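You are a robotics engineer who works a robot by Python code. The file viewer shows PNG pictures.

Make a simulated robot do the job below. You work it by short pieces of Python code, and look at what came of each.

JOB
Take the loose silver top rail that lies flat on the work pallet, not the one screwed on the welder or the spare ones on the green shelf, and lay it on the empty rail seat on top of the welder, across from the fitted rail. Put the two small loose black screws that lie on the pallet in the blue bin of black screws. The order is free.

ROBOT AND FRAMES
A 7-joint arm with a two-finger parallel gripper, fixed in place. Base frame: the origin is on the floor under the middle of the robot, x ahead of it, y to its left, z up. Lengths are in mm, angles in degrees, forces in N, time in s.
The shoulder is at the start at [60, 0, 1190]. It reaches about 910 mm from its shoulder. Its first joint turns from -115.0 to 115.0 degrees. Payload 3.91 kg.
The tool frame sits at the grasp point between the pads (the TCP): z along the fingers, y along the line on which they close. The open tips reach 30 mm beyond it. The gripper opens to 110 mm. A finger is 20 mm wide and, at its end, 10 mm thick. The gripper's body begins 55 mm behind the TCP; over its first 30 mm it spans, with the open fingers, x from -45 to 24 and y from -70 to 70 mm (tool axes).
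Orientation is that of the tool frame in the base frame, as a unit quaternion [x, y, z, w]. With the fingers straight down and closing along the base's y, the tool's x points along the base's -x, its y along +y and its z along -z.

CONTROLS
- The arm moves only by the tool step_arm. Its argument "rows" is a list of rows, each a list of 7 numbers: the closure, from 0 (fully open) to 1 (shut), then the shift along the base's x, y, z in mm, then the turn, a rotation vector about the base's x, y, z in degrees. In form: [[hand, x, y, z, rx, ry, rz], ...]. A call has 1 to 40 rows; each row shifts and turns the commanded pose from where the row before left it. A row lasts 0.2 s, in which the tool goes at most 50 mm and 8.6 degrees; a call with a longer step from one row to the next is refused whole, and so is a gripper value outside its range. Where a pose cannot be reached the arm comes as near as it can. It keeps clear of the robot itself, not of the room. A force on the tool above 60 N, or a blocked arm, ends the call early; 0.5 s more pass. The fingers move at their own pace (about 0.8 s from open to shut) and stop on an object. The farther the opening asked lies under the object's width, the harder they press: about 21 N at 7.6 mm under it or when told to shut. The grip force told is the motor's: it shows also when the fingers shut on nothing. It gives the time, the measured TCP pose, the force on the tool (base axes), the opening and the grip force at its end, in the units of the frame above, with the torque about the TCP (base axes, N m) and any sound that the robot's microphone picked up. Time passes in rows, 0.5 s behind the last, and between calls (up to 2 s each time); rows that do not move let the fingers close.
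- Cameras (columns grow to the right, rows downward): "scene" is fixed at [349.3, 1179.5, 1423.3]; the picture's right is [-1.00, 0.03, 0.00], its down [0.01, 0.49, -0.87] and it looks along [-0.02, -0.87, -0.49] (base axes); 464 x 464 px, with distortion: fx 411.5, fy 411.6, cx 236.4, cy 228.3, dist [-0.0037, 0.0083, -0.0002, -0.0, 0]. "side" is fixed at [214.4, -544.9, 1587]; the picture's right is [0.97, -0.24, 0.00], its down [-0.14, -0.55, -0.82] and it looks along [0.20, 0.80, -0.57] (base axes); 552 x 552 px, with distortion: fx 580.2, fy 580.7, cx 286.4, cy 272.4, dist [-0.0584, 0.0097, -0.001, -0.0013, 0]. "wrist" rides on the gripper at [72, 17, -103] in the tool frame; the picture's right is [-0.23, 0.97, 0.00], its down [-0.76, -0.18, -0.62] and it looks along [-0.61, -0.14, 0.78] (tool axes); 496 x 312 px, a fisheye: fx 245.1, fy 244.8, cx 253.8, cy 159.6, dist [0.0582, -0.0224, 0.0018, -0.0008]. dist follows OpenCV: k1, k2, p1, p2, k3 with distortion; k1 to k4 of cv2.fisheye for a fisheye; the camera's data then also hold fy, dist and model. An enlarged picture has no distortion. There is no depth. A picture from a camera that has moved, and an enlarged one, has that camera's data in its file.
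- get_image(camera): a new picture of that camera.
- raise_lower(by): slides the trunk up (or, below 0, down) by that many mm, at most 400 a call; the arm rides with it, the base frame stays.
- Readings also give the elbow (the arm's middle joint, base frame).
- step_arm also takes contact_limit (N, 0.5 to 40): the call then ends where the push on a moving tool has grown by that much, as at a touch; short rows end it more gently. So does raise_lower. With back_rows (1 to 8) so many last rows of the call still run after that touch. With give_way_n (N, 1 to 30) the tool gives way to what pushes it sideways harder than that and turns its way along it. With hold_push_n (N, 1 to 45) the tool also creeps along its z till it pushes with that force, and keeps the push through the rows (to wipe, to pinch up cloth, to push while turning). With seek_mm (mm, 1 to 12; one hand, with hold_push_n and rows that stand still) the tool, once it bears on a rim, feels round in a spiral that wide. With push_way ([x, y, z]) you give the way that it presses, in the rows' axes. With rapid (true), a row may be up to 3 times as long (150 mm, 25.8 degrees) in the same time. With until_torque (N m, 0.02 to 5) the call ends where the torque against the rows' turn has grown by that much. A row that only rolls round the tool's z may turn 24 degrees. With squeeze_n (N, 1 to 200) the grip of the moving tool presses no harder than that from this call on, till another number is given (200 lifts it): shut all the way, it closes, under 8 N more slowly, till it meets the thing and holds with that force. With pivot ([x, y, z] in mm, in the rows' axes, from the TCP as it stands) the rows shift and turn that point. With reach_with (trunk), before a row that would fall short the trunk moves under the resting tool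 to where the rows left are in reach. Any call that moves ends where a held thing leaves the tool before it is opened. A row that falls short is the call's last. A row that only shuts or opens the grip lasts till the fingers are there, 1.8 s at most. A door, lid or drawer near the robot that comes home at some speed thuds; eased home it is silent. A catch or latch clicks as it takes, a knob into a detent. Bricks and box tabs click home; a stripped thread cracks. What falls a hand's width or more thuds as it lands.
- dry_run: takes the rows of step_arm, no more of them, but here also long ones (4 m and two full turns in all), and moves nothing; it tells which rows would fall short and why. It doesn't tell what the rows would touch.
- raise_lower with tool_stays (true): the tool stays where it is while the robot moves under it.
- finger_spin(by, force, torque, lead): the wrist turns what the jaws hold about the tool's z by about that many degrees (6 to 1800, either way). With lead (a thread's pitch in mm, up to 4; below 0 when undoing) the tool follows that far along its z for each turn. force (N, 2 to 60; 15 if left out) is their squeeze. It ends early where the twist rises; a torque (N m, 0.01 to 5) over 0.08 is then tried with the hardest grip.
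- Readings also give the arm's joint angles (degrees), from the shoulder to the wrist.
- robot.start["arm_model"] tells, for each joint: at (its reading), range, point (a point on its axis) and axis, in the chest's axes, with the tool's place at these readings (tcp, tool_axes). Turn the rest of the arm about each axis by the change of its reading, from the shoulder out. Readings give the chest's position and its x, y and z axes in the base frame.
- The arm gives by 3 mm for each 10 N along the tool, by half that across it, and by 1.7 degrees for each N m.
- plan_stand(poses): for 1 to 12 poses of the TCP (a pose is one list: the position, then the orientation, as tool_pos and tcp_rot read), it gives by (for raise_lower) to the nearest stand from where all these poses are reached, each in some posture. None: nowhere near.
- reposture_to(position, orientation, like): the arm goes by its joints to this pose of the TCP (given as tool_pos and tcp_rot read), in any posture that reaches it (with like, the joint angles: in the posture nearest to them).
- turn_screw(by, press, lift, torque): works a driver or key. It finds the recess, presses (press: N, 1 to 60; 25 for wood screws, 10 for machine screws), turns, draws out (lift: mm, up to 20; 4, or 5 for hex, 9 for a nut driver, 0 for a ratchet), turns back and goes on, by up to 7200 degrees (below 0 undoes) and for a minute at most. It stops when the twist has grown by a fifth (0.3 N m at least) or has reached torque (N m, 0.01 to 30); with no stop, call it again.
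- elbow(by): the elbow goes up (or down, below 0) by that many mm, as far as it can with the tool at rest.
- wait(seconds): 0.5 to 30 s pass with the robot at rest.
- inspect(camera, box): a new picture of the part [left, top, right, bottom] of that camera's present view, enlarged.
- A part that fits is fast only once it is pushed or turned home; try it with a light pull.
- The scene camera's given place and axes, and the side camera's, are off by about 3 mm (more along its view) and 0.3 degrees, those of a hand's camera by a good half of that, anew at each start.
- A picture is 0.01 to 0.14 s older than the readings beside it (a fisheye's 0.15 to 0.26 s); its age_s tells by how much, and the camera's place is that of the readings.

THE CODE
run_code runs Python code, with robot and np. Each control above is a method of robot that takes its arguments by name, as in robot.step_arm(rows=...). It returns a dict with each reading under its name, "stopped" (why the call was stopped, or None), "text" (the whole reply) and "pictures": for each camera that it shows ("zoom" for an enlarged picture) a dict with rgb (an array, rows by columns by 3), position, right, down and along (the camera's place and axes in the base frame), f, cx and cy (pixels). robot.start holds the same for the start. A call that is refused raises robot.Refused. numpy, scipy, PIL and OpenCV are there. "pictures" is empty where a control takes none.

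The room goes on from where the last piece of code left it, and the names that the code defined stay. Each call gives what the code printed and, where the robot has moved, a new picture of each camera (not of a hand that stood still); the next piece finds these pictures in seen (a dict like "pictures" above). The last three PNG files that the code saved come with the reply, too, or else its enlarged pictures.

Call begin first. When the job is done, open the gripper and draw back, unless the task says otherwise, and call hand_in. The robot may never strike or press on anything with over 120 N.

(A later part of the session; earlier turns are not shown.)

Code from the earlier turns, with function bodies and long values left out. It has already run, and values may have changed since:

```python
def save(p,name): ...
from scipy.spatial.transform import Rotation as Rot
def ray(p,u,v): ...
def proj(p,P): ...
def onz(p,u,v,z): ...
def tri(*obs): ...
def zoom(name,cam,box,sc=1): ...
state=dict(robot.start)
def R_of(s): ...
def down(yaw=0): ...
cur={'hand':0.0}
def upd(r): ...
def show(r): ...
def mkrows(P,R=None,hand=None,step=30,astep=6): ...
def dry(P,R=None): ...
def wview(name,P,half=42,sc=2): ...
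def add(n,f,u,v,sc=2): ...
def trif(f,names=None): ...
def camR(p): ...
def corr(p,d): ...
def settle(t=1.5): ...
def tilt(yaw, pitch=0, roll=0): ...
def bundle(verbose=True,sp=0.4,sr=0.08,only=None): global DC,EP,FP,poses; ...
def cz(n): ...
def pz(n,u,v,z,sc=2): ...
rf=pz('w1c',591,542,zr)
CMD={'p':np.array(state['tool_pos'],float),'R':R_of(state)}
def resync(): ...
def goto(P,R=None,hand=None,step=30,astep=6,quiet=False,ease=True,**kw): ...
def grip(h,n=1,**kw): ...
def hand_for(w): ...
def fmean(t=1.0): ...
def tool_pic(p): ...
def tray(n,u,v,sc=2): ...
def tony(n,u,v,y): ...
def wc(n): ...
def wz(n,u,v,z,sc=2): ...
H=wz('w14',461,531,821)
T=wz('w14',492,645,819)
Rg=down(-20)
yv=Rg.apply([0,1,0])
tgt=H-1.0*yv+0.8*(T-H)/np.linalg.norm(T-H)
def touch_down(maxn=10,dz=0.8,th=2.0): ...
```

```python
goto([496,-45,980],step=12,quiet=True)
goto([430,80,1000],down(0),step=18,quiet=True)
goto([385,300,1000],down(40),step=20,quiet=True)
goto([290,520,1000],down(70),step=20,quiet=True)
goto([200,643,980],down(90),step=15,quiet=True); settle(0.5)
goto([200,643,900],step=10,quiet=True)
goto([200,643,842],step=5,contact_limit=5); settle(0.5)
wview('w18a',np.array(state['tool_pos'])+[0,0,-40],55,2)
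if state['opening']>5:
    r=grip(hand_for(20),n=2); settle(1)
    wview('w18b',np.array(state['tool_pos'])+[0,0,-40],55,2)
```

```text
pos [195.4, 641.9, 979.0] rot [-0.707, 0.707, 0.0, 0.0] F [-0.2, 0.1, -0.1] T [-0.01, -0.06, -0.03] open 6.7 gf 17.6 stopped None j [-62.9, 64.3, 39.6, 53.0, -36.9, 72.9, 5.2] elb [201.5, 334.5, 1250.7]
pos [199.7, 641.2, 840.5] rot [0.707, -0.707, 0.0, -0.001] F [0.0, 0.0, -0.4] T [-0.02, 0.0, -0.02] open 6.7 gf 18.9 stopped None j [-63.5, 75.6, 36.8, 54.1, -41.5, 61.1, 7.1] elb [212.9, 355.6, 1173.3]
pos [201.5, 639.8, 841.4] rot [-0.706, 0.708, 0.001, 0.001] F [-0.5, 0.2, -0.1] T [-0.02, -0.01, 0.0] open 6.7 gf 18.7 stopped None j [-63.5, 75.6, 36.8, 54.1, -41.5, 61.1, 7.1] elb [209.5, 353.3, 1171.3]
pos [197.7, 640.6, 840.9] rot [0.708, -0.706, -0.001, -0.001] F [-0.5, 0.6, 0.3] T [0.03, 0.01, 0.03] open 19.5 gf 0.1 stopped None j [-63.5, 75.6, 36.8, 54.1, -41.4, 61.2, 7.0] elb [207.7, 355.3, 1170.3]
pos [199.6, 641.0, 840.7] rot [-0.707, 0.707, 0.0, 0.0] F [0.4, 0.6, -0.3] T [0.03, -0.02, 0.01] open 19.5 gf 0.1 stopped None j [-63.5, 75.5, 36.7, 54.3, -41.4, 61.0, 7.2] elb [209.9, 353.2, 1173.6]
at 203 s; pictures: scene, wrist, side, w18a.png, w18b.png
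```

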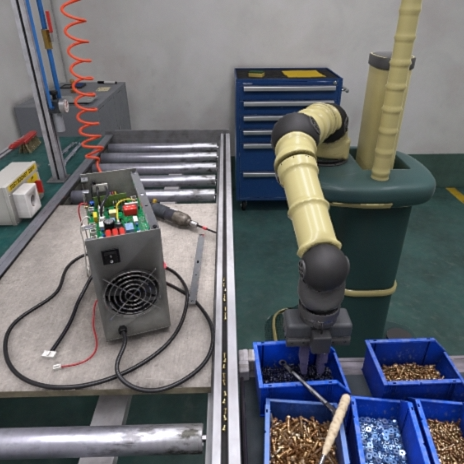

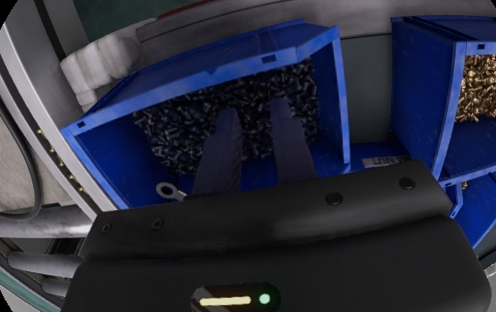

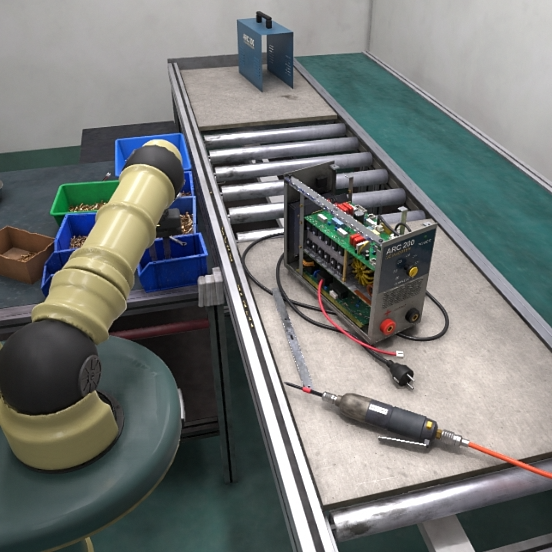

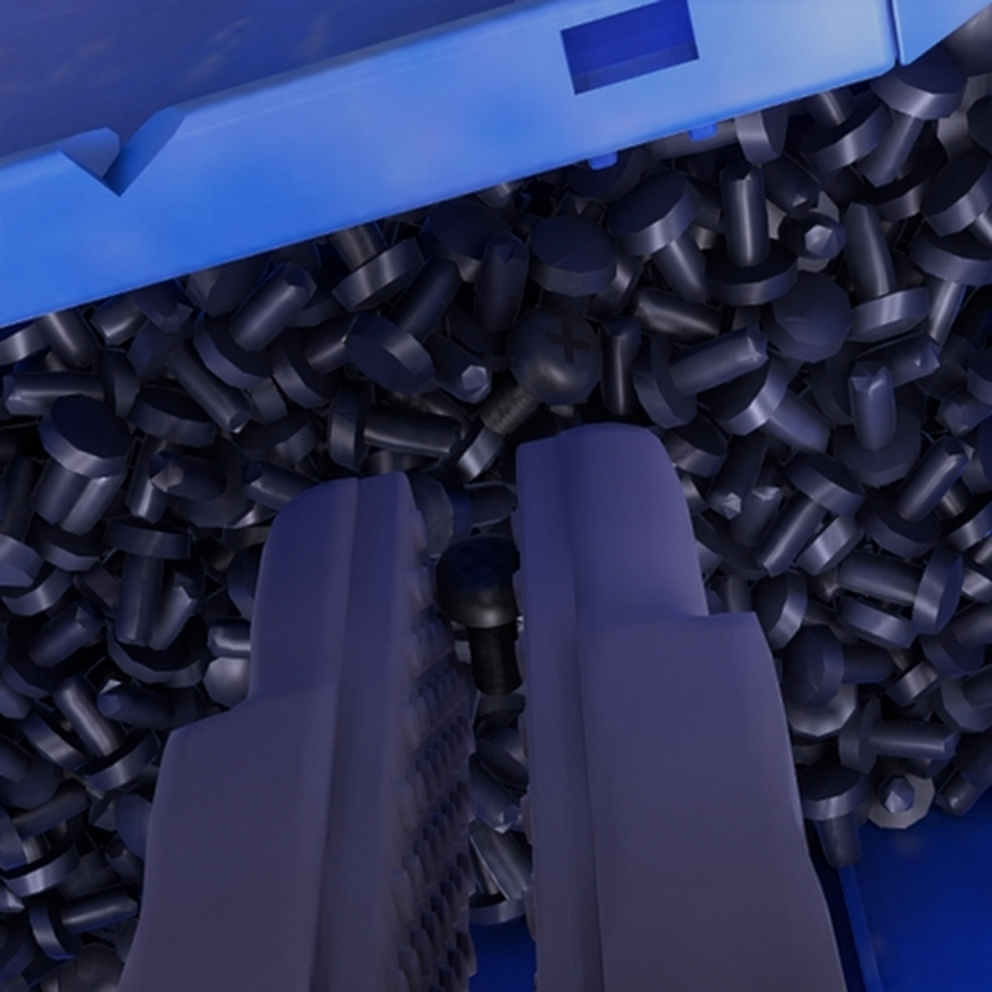

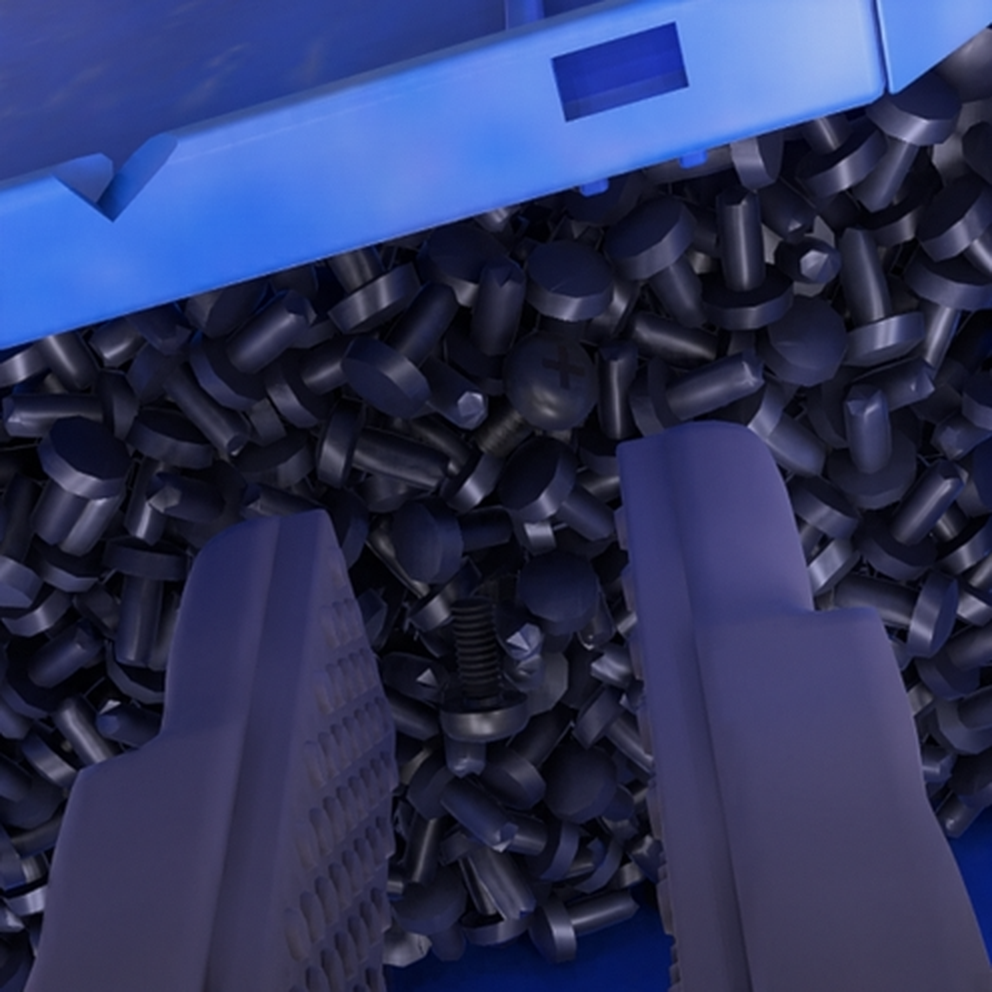

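```python
goto([200,643,990],step=15,quiet=True)
goto([290,520,1000],down(85),step=25,quiet=True)
goto([400,300,1000],down(88.7),step=20); 
hf,hb=FP['hf'].copy(),FP['hb'].copy()
us=(hb-hf); us[2]=0; us/=np.linalg.norm(us); ns=np.array([us[1],-us[0],0]); cs=(hf+hb)/2
yaw_s=np.degrees(np.arctan2(us[1],us[0])); print(us,ns,cs,yaw_s)
def seatpose(off,pitch,roll,dz=0):
    R=Rot.from_rotvec(us*roll,degrees=True)*tilt(yaw_s,pitch)
    tip=cs+us*off; tip[2]=1055-7+dz
    P=tip-R.apply([0,0,30]); return P,R
for off,pitch,roll in [(-20,-12,0),(-20,-12,-2),(-20,-15,0),(-25,-15,0),(-25,-15,-2),(-25,-20,0),(-30,-20,0)]:
    P,R=seatpose(off,pitch,roll); W=P-R.apply([0,0,205]); 
    poses_=[[*map(float,seatpose(off,pitch,roll,dz)[0]),*map(float,R.as_quat())] for dz in (-3,40)]
    print(off,pitch,roll,'z',R.apply([0,0,1]),'wrist',W,round(np.hypot(W[0]-60,W[1]),1),robot.plan_stand(poses=poses_)['text'])
```

```text
pos [400.5, 299.2, 997.8] rot [-0.697, 0.717, 0.001, 0.002] F [-0.2, 0.3, -0.1] T [-0.02, 0.02, 0.02] open 19.5 gf 0.0 stopped None j [-9.5, 37.6, 44.0, 110.9, -36.1, 45.8, -14.8] elb [312.0, 69.8, 1397.9]
[-0.32  0.95  0.  ] [0.95 0.32 0.  ] [ 640.62  420.54 1052.23] 108.36088255052405
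-20 -12 0 z [-0.07  0.2  -0.98] wrist [ 662.31  355.19 1277.86] 699.2 by: None
-20 -12 -2 z [-0.03  0.21 -0.98] wrist [ 654.7   352.66 1277.72] 691.4 by: None
-20 -15 0 z [-0.08  0.25 -0.97] wrist [ 666.08  343.83 1274.99] 696.8 by: None
-25 -15 0 z [-0.08  0.25 -0.97] wrist [ 667.66  339.09 1274.99] 695.9 by: None
-25 -15 -2 z [-0.05  0.26 -0.97] wrist [ 660.14  336.59 1274.85] 688.1 by: None
-25 -20 0 z [-0.11  0.32 -0.94] wrist [ 673.82  320.53 1268.83] 692.5 by: None
-30 -20 0 z [-0.11  0.32 -0.94] wrist [ 675.39  315.78 1268.83] 691.7 by: None
at 216 s; pictures: scene, wrist, side
```

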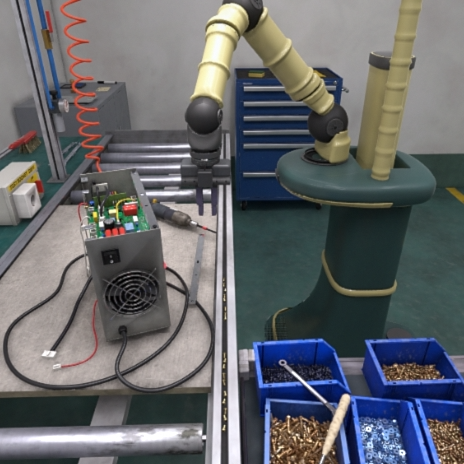

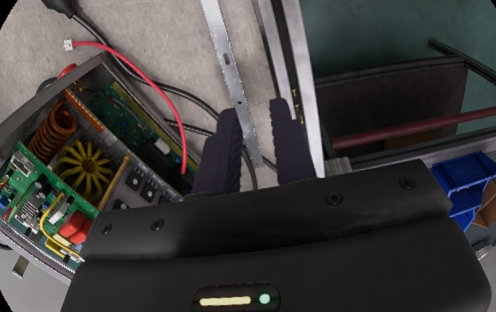

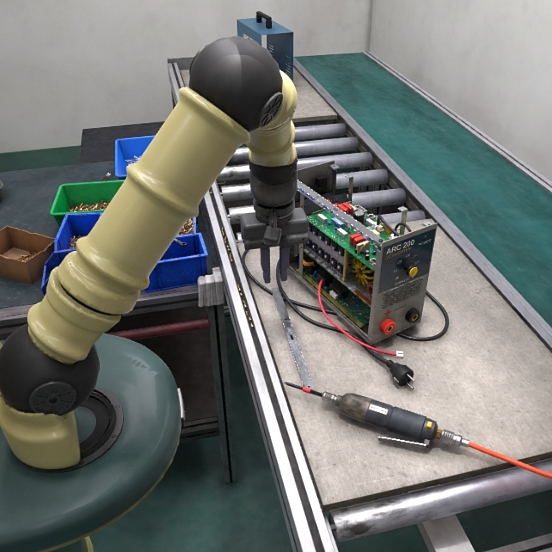

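```python
r=upd(robot.raise_lower(by=165)); show(r); CMD['p'][2]+=165; settle(0.5)
def dryp(P,R):
    d=np.array(P,float)-CMD['p']; rv=(R*CMD['R'].inv()).as_rotvec(degrees=True)
    n=int(max(np.ceil(np.linalg.norm(d)/20),np.ceil(np.linalg.norm(rv)/5),1))
    return robot.dry_run(rows=[[cur['hand'],*map(float,d/n),*map(float,rv/n)]]*n)['text']
for off,pitch,roll in [(-20,-12,0),(-25,-20,0),(-30,-25,0),(-40,-30,0),(-25,-15,-2),(-25,-20,-2),(-25,-15,-3),(-25,-20,-3),(-25,-15,-4),(-25,-20,-4),(-25,-15,-5),(-25,-20,-6),(-25,-20,-8)]:
    P,R=seatpose(off,pitch,roll); W=P-R.apply([0,0,205]); 
    print(off,pitch,roll,round(np.hypot(W[0]-60,W[1]),1),robot.plan_stand(poses=[[*map(float,P),*map(float,R.as_quat())]])['text'],'|',dryp(P,R)[:110])
```

```text
pos [401.3, 299.1, 1162.9] rot [-0.699, 0.715, -0.003, -0.001] F [-0.6, -0.4, -0.7] T [0.03, -0.03, -0.02] open 19.5 gf 0.1 stopped None j [-8.8, 38.3, 45.5, 110.6, -37.4, 47.2, -13.8] elb [315.1, 68.1, 1558.0]
pos [401.3, 298.1, 1163.3] rot [-0.699, 0.715, -0.003, -0.001] F [-1.1, 0.6, 0.1] T [0.01, -0.05, -0.01] open 19.5 gf 0.1 stopped None j [-8.8, 38.3, 45.5, 110.6, -37.4, 47.2, -13.8] elb [312.5, 65.0, 1560.2]
-20 -12 0 699.2 by: None | every row is in reach
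-25 -20 0 692.5 by: None | every row is in reach
-30 -25 0 689.0 by: None | every row is in reach
-40 -30 0 686.1 by: None | every row is in reach
-25 -15 -2 688.1 by: None | every row is in reach
-25 -20 -2 684.9 by: None | every row is in reach
-25 -15 -3 684.2 by: None | every row is in reach
-25 -20 -3 681.1 by: None | every row is in reach
-25 -15 -4 680.3 by: None | every row is in reach
-25 -20 -4 677.3 by: None | every row is in reach
-25 -15 -5 676.4 by: None | every row is in reach
-25 -20 -6 669.7 by: None | every row is in reach
-25 -20 -8 662.1 by: 0.0 | every row is in reach
at 226 s; pictures: scene, wrist, side
```

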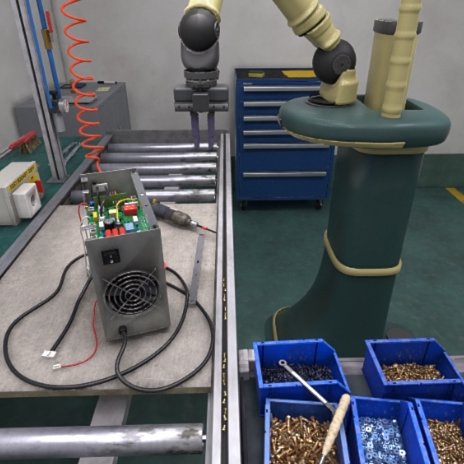

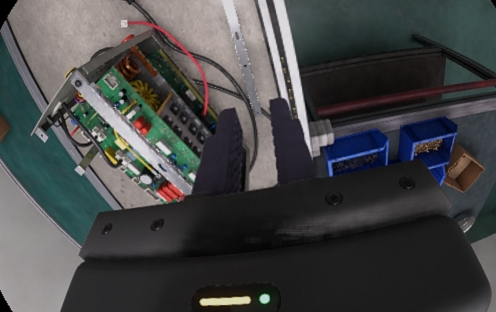

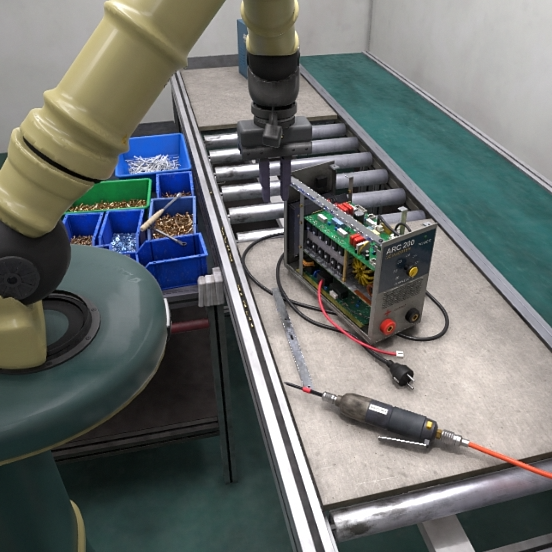

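```python
OFF,PIT,ROLL=-20,-15,-2
P,R=seatpose(OFF,PIT,ROLL,70); goto(P,R,step=15,astep=4,hand=hand_for(60)); settle(1.5); print(P,R.as_quat())
P,R=seatpose(OFF,PIT,ROLL,30); goto(P,R,step=4); settle(1.5); print(P)
print('rot err',(R_of(state)*R.inv()).as_rotvec(degrees=True))
wview('w19a',FP['m1'],42,2); wview('w19b',(FP['m2']+FP['hb'])/2,42,2)
zoom('c19','scene',[62,160,142,240],2)
```

```text
pos [649.9, 392.8, 1146.4] rot [0.804, -0.579, -0.097, -0.091] F [0.5, 0.6, -0.4] T [0.0, 0.02, -0.03] open 59.5 gf 0.0 stopped None j [-18.2, 74.6, 51.3, 32.4, -35.8, 76.4, -67.7] elb [410.1, 149.1, 1352.3]
pos [649.7, 392.6, 1146.3] rot [0.804, -0.579, -0.097, -0.092] F [0.2, 0.0, 1.0] T [-0.02, -0.03, 0.01] open 59.5 gf 0.0 stopped None j [-18.2, 74.5, 51.3, 32.7, -35.8, 76.3, -67.6] elb [409.6, 147.6, 1350.7]
[ 648.41  393.87 1146.96] [-0.81  0.58  0.1   0.09]
pos [650.3, 392.1, 1107.5] rot [0.804, -0.579, -0.097, -0.092] F [-0.6, 0.7, 0.1] T [-0.02, 0.0, 0.01] open 59.5 gf 0.1 stopped None j [-17.6, 77.0, 50.2, 35.0, -36.1, 72.0, -67.7] elb [416.7, 142.6, 1333.1]
pos [650.3, 392.2, 1107.6] rot [0.804, -0.579, -0.098, -0.092] F [0.5, 0.1, 0.4] T [-0.01, -0.02, 0.02] open 59.5 gf 0.0 stopped None j [-17.6, 77.0, 50.2, 35.0, -36.1, 72.0, -67.6] elb [416.7, 142.6, 1333.1]
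[ 648.41  393.87 1106.96]
rot err [ 0.3   0.13 -0.13]
at 242 s; pictures: scene, wrist, side, w19a.png, w19b.png, c19.png
```

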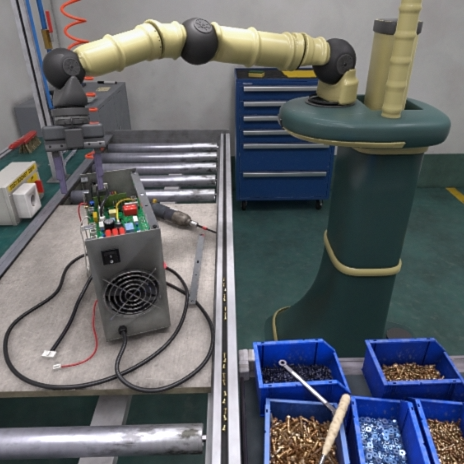

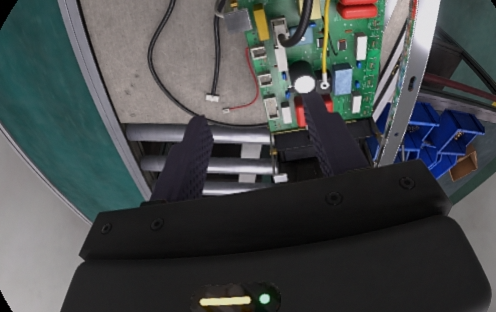

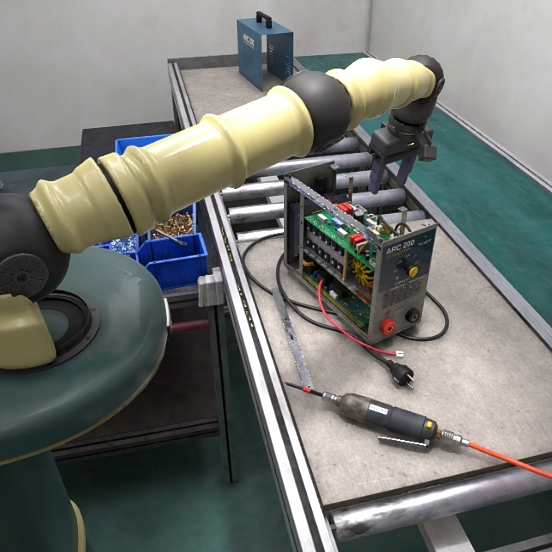

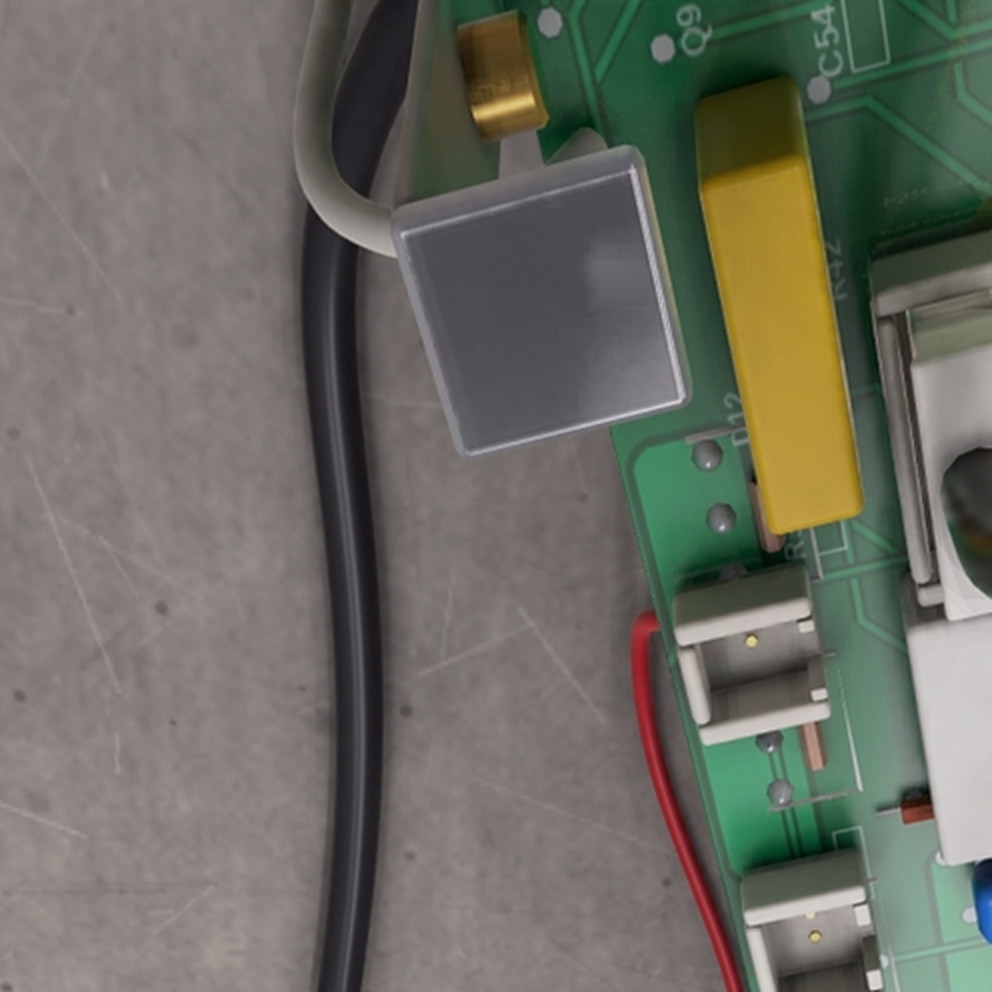

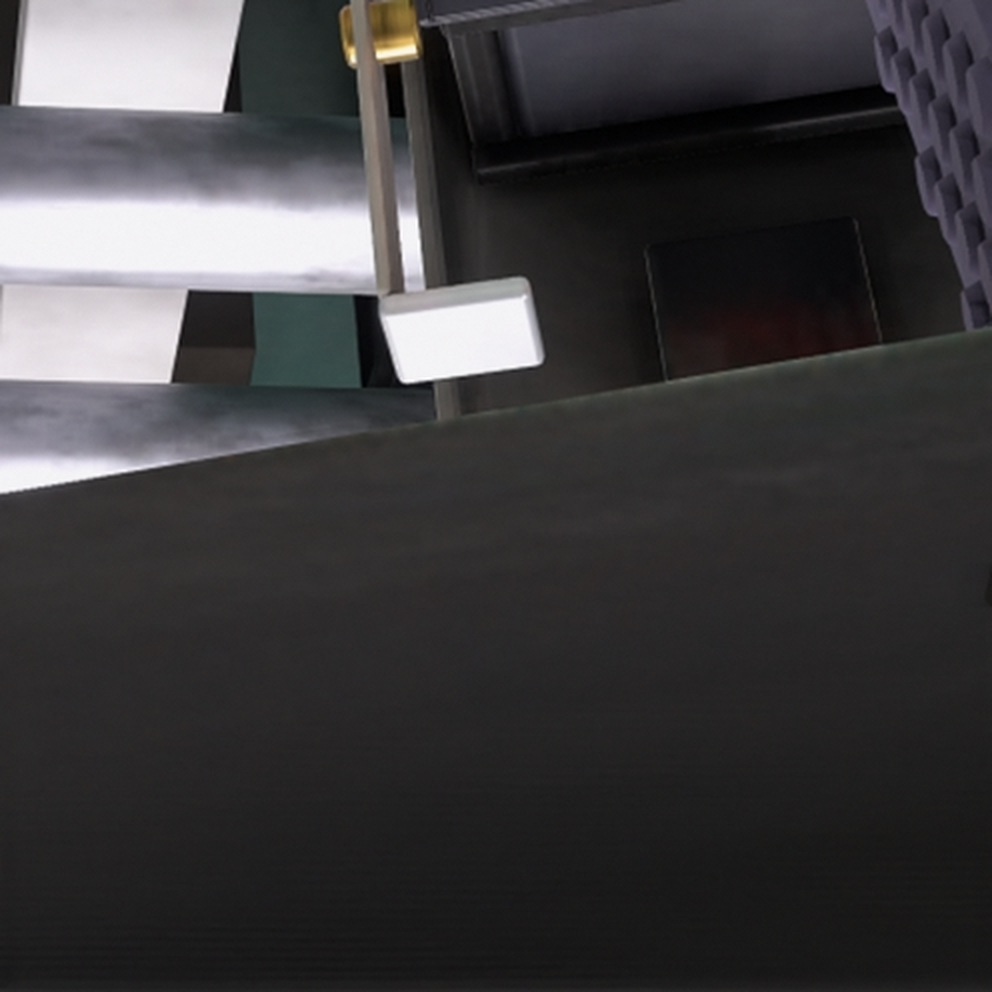

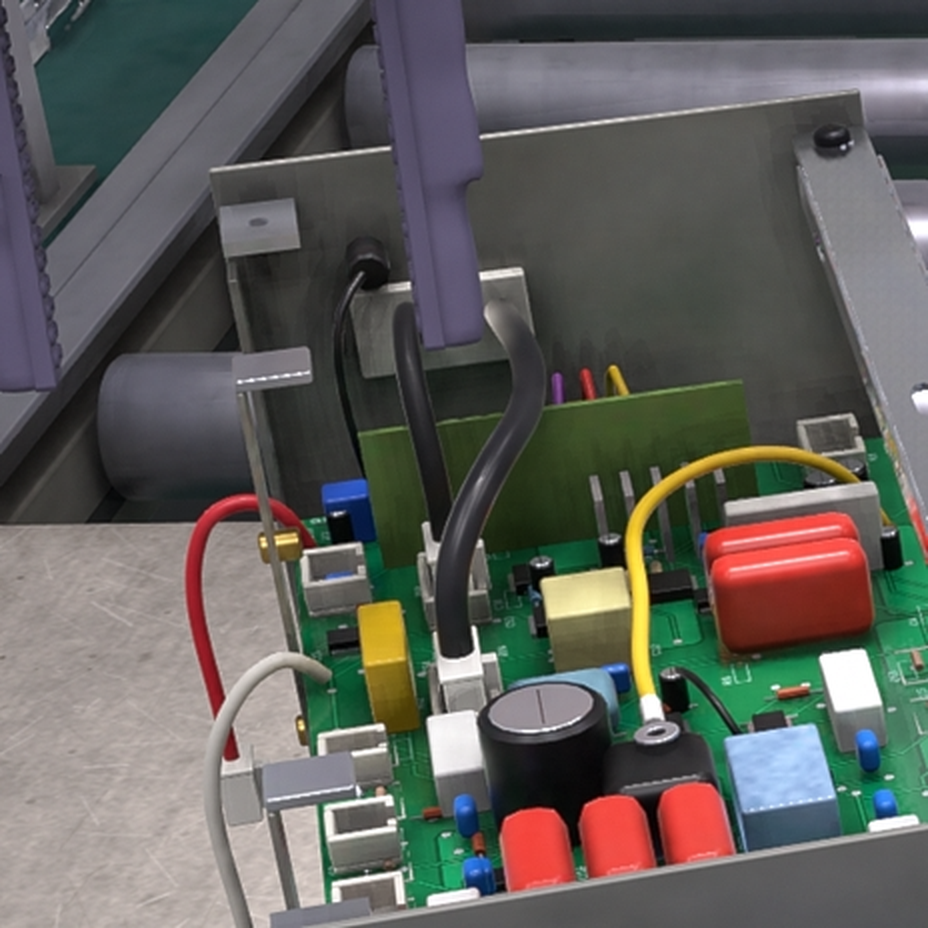

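```python
m1c=[(399,233),(637,166),(690,403),(466,457)]; m2c=[(382,317),(531,296),(545,365),(402,383)]
def seatc(P): 
    d=np.array(P)-cs; return np.array([d@us,d@ns,P[2]])
for z in (1050,1052,1054):
    a=np.array([seatc(wz('w19a',*q,z)) for q in m1c]); b=np.array([seatc(wz('w19b',*q,z)) for q in m2c])
    print(z,'m1',a.mean(0),'w',a[:,1],'m2',b.mean(0),'w',b[:,1])
print('FP m1,m2',seatc(FP['m1']),seatc(FP['m2']))
P,R=seatpose(OFF,PIT,ROLL,100); goto(P,R,step=10,quiet=True)
goto([430,285,1150],tilt(88.7,PIT),step=20,hand=hand_for(40)); settle(0.5)
r=upd(robot.raise_lower(by=-165)); show(r); CMD['p'][2]-=165; settle(1)
zoom('refc','scene',[62,165,122,245],2); zoom('refs1','side',[385,190,445,250],2); zoom('refs2','side',[315,150,375,210],2)
```

```text
1050 m1 [ -72.93   -0.44 1050.  ] w [ 6.19 -7.14 -7.1   6.3 ] m2 [  98.54    0.49 1050.  ] w [ 7.39 -6.53 -6.35  7.46]
1052 m1 [ -73.7   -0.7 1052. ] w [ 5.84 -7.3  -7.27  5.95] m2 [  95.25    0.22 1052.  ] w [ 7.01 -6.7  -6.53  7.09]
1054 m1 [ -74.47   -0.96 1054.  ] w [ 5.48 -7.46 -7.43  5.59] m2 [  91.97   -0.06 1054.  ] w [ 6.63 -6.87 -6.7   6.71]
FP m1,m2 [ -74.23    0.61 1049.96] [  94.55   -0.11 1052.2 ]
pos [429.9, 284.8, 1150.7] rot [-0.693, 0.709, 0.092, 0.096] F [-0.1, 0.3, 0.2] T [-0.03, 0.03, -0.04] open 40.6 gf 0.0 stopped None j [3.4, 40.4, 49.0, 115.3, -35.8, 30.3, -23.1] elb [331.8, 9.4, 1549.3]
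pos [429.5, 284.9, 1150.7] rot [-0.693, 0.709, 0.092, 0.095] F [0.0, 0.3, 0.6] T [-0.01, 0.0, 0.0] open 40.6 gf 0.1 stopped None j [3.3, 40.4, 48.9, 115.4, -35.8, 30.3, -23.0] elb [334.3, 12.2, 1550.2]
pos [431.0, 284.8, 985.6] rot [-0.693, 0.709, 0.091, 0.095] F [-0.1, 0.0, -0.2] T [0.04, -0.03, 0.0] open 40.6 gf 0.0 stopped None j [3.5, 40.6, 49.2, 115.4, -36.3, 30.4, -22.5] elb [333.1, 10.0, 1384.0]
pos [431.9, 285.5, 984.4] rot [-0.693, 0.709, 0.091, 0.095] F [-0.2, -0.1, 0.3] T [-0.05, 0.02, -0.02] open 40.6 gf 0.2 stopped None j [3.5, 40.7, 49.2, 115.3, -36.3, 30.4, -22.6] elb [331.3, 14.6, 1383.6]
at 258 s; pictures: scene, wrist, side, refc.png, refs1.png, refs2.png
```

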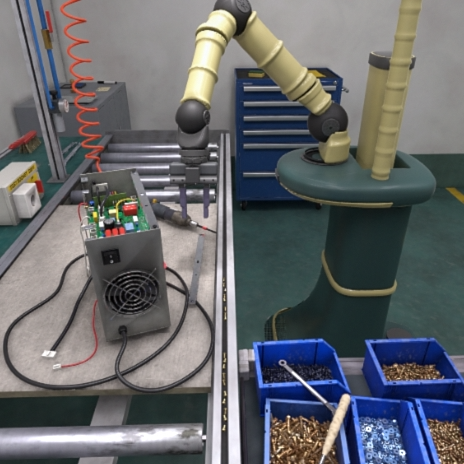

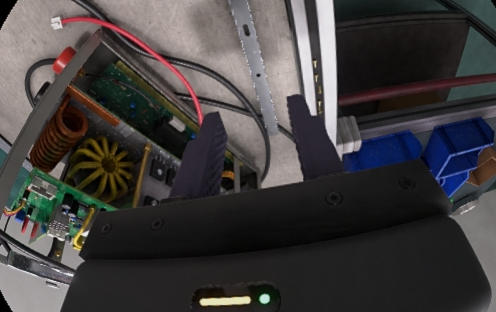

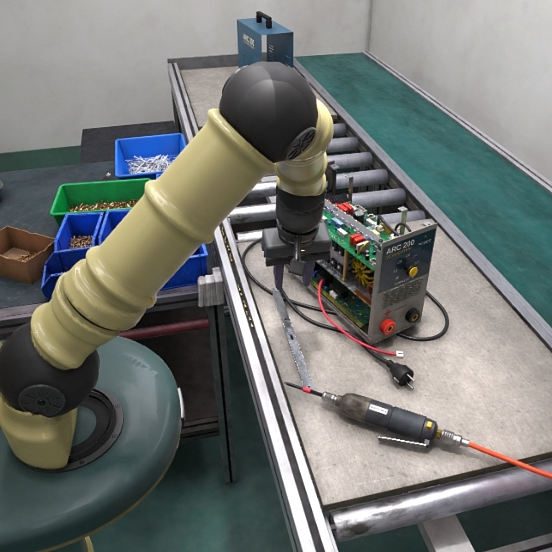

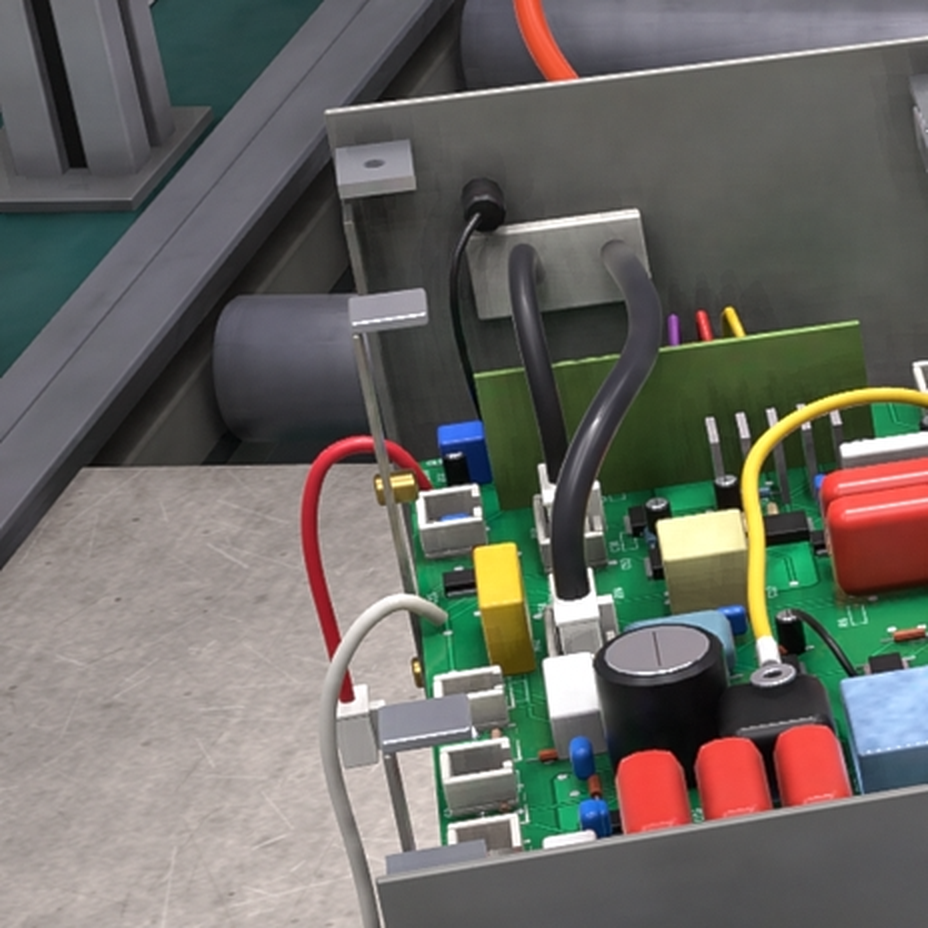

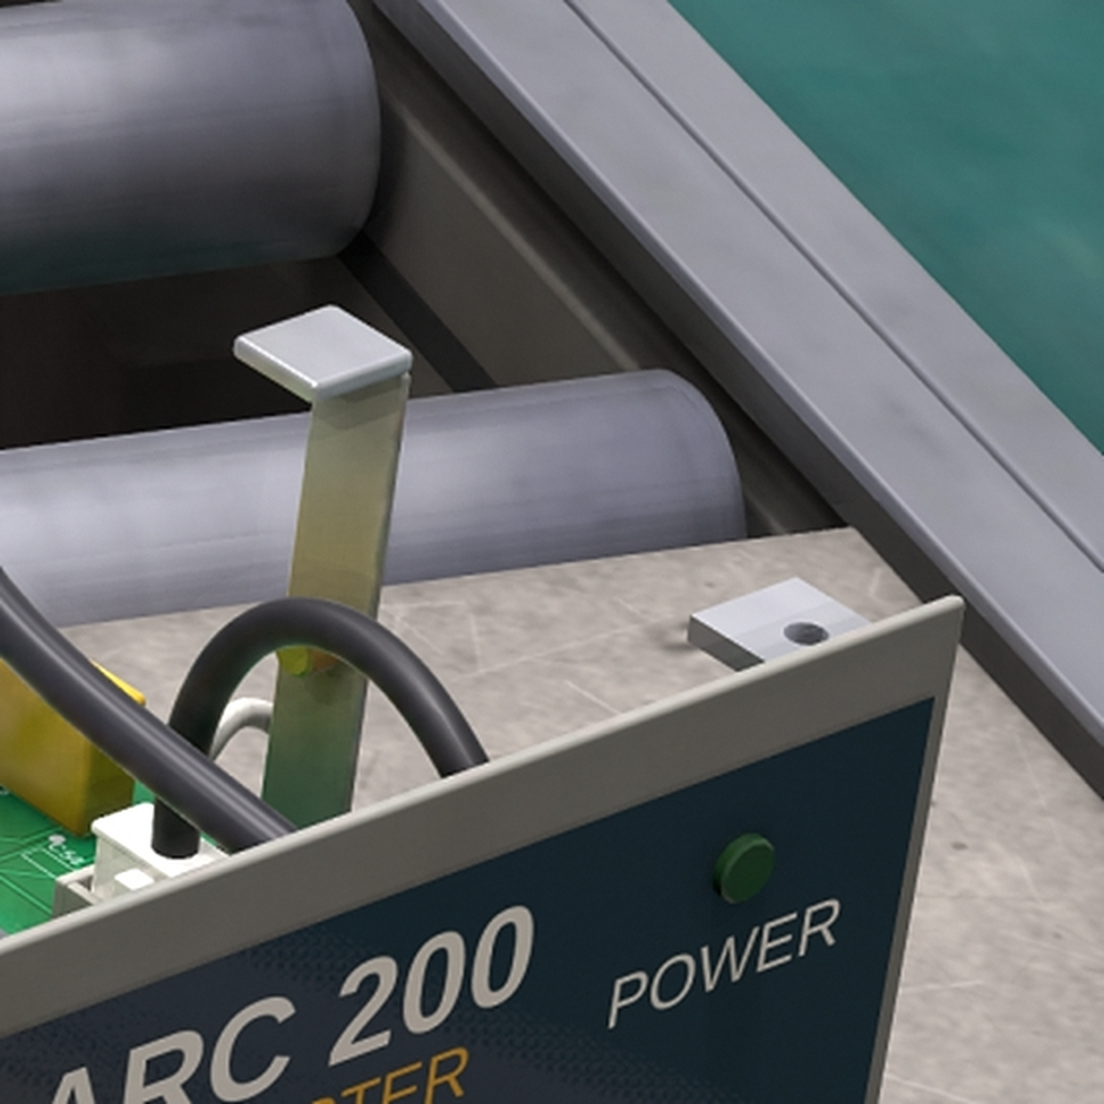

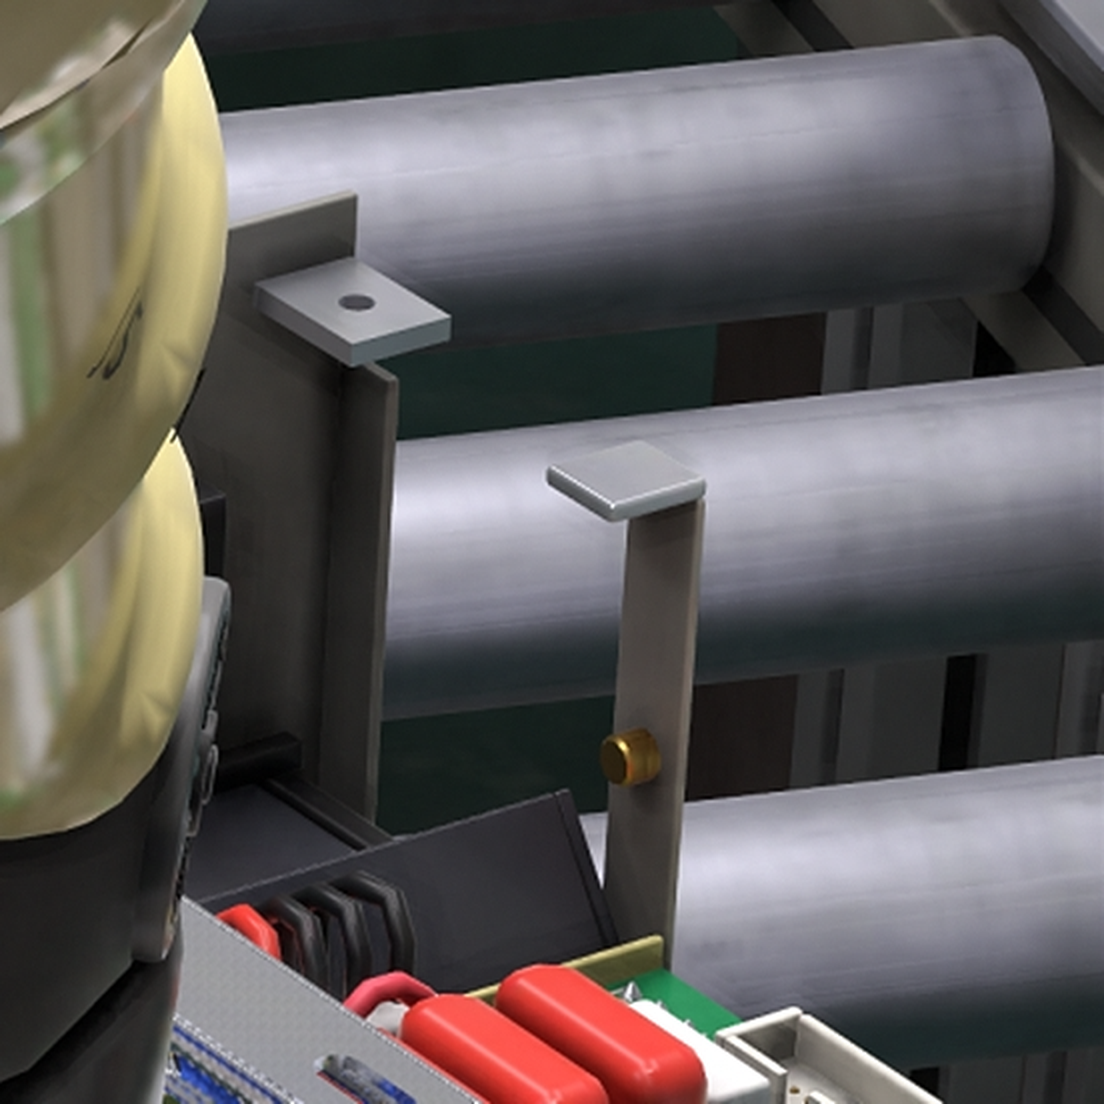

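```python
rn=FP['rn']; ur=rf-rn; ur[2]=0; ur/=np.linalg.norm(ur); cr=(rf+rn)/2; yaw_r=np.degrees(np.arctan2(ur[1],ur[0])); nr=np.array([ur[1],-ur[0],0])
print(cr,yaw_r)
Rg=tilt(yaw_r,PIT); tip=cr+OFF*ur; tip[2]=820
Pg=tip-Rg.apply([0,0,30]); print(Pg)
goto(Pg+[0,0,70],Rg,step=10,quiet=True); goto(Pg+[0,0,30],step=5); settle(1)
wview('w20a',FP['rs']+[0,-10,2],48,2); wview('w20b',[435,410,827],42,2)
```

```text
[433.73 304.47 823.76] 88.71604787865955
[433.11 276.71 848.98]
pos [435.7, 277.2, 879.8] rot [-0.693, 0.709, 0.091, 0.095] F [0.0, 0.3, -0.5] T [0.02, 0.0, 0.02] open 40.6 gf 0.1 stopped None j [-6.5, 49.3, 32.7, 116.9, -45.9, 15.3, -17.0] elb [370.1, 55.3, 1337.6]
pos [435.8, 277.0, 879.8] rot [-0.693, 0.709, 0.091, 0.095] F [0.6, -0.9, 0.4] T [-0.03, -0.03, -0.04] open 40.6 gf 0.1 stopped None j [-6.5, 49.3, 32.7, 116.9, -45.9, 15.3, -17.0] elb [370.1, 55.3, 1337.6]
at 268 s; pictures: scene, wrist, side, w20a.png, w20b.png
```

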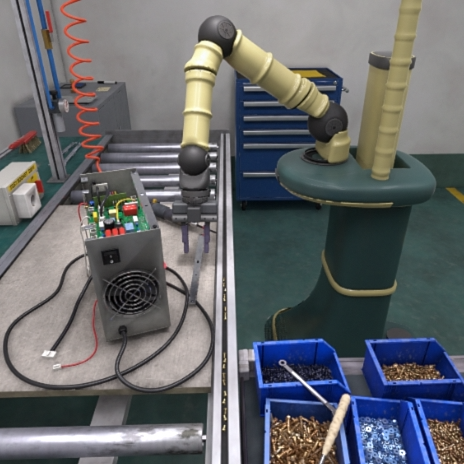

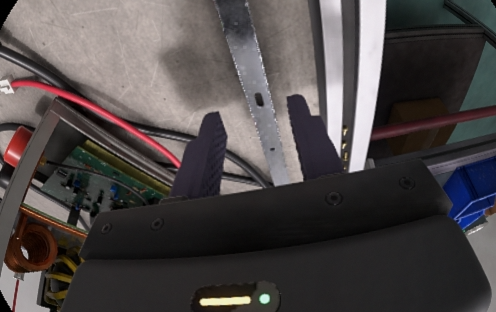

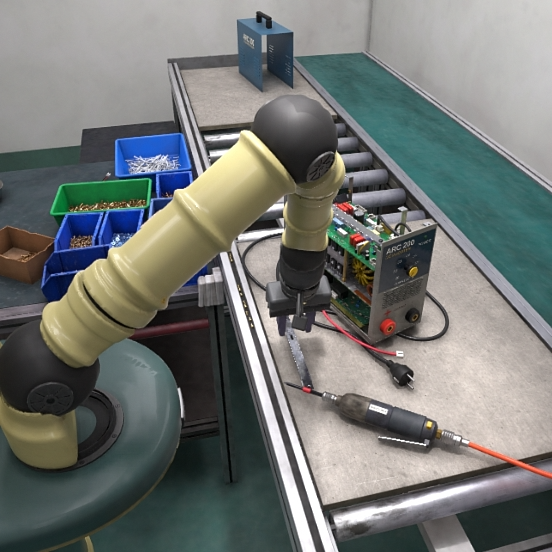

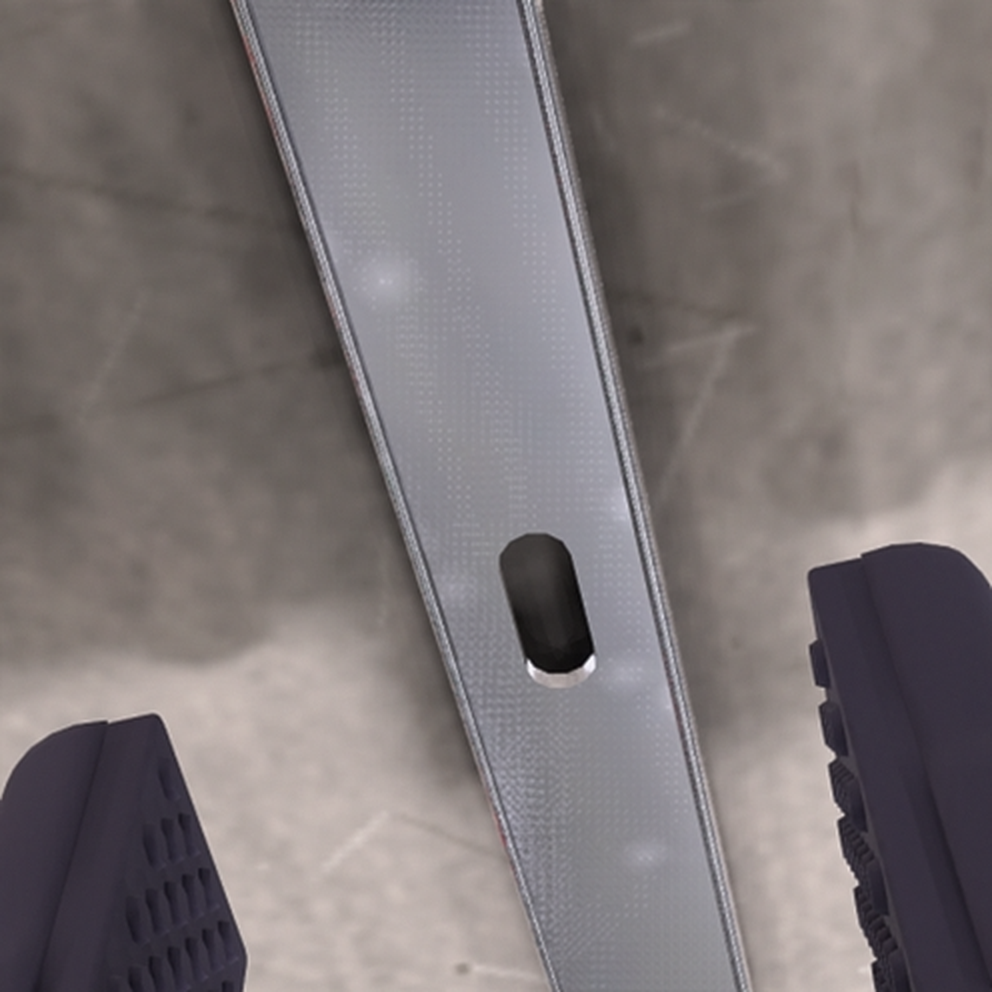

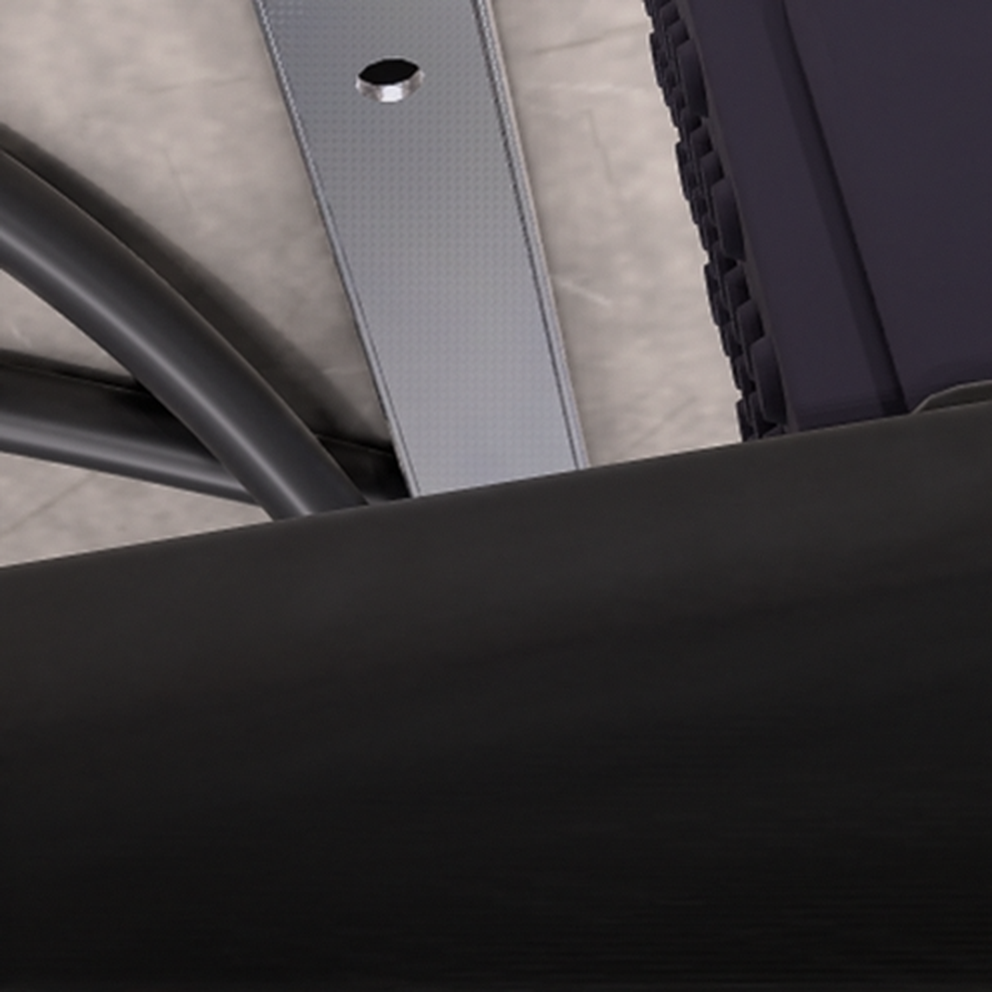

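```python
def railrel(obs,z):
    T=np.array(state['tool_pos']); Rt=R_of(state); yv=Rt.apply([0,1,0]); xv=np.cross([0,0,1],-yv); xv/=np.linalg.norm(xv)
    out={}
    for k,(n,u,v) in obs.items():
        P=wz(n,u,v,z); out[k]=np.array([(P-T)@xv,(P-T)@yv])
    return out
obs=dict(slot=('w20a',548,611),hole=('w20b',390,80),L0=('w20a',231,0),R0=('w20a',543,0),L1=('w20a',553,990),R1=('w20a',748,990),L2=('w20b',412,496),R2=('w20b',586,468))
for z in (824,826,828):
    o=railrel(obs,z); print(z,o,'d',o['hole'][0]-o['slot'][0]); print(wz('w20a',548,611,z),wz('w20b',390,80,z))
```

```text
824 {'slot': array([15.49,  3.63]), 'hole': array([73.76,  3.44]), 'L0': array([-33.39,  -4.81]), 'R0': array([-28.73,  12.75]), 'L1': array([57.33, -4.83]), 'R1': array([62.52, 12.02]), 'L2': array([138.31,  -5.17]), 'R2': array([138.59,  11.8 ])} d 58.26536573798048
[432.68 292.57 824.  ] [434.21 350.82 824.  ]
826 {'slot': array([13.83,  3.82]), 'hole': array([71.23,  3.64]), 'L0': array([-34.33,  -4.49]), 'R0': array([-29.74,  12.81]), 'L1': array([55.05, -4.51]), 'R1': array([60.16, 12.09]), 'L2': array([134.83,  -4.85]), 'R2': array([135.11,  11.88])} d 57.40351067768706
[432.44 290.91 826.  ] [433.95 348.3  826.  ]
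828 {'slot': array([12.17,  4.02]), 'hole': array([68.71,  3.84]), 'L0': array([-35.27,  -4.17]), 'R0': array([-30.75,  12.87]), 'L1': array([52.77, -4.19]), 'R1': array([57.8 , 12.16]), 'L2': array([131.35,  -4.52]), 'R2': array([131.63,  11.95])} d 56.541655617393786
[432.2  289.25 828.  ] [433.69 345.78 828.  ]
at 268 s; pictures: none, as the robot has not moved
```

```python
yv=Rg.apply([0,1,0])
goto(CMD['p']+yv*2.5+[0,0,-15],step=3,hand=hand_for(32),quiet=True)
goto([*CMD['p'][:2],853],step=2,contact_limit=4); 
touch_down(9)
goto(CMD['p']+[0,0,1.8],quiet=True,ease=False); print(fmean(0.6))
wview('w21a',FP['rs']+[0,-10,2],48,2); wview('w21b',[435,370,827],42,2)
```

```text
pos [432.3, 276.2, 852.3] rot [-0.692, 0.709, 0.092, 0.096] F [-0.1, 0.0, 0.0] T [0.01, 0.0, -0.01] open 32.0 gf 0.0 stopped None j [-10.0, 51.7, 27.8, 116.8, -47.6, 11.0, -15.4] elb [379.7, 74.1, 1321.7]
start [430.61 276.77 853.  ] [432.3 276.3 852.5] [-0.7 -0.1  0.3]
[430.61 276.77 852.2 ] [431.4 277.5 851.3] [0.7 0.5 0.4]
[430.61 276.77 851.4 ] [433.3 276.7 849.7] [ 0.   0.  -1.3]
[430.61 276.77 850.6 ] [431.8 276.5 849.4] [ 0.4  0.7 -0.1]
[430.61 276.77 849.8 ] [431.6 276.5 848.6] [0.2 0.8 0.8]
[430.61 276.77 849.  ] [431.8 276.6 848.1] [-0.3  0.3  0.6]
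[430.61 276.77 848.2 ] [431.8 276.6 848.1] [ 0.1  0.2 -0.4]
[430.61 276.77 847.4 ] [431.9 276.6 848.1] [-0.2 -0.4  4.3]
(array([-0.4, -0.6,  0.1]), array([432. , 276.6, 848.8]))
at 290 s; pictures: scene, wrist, side, w21a.png, w21b.png
```

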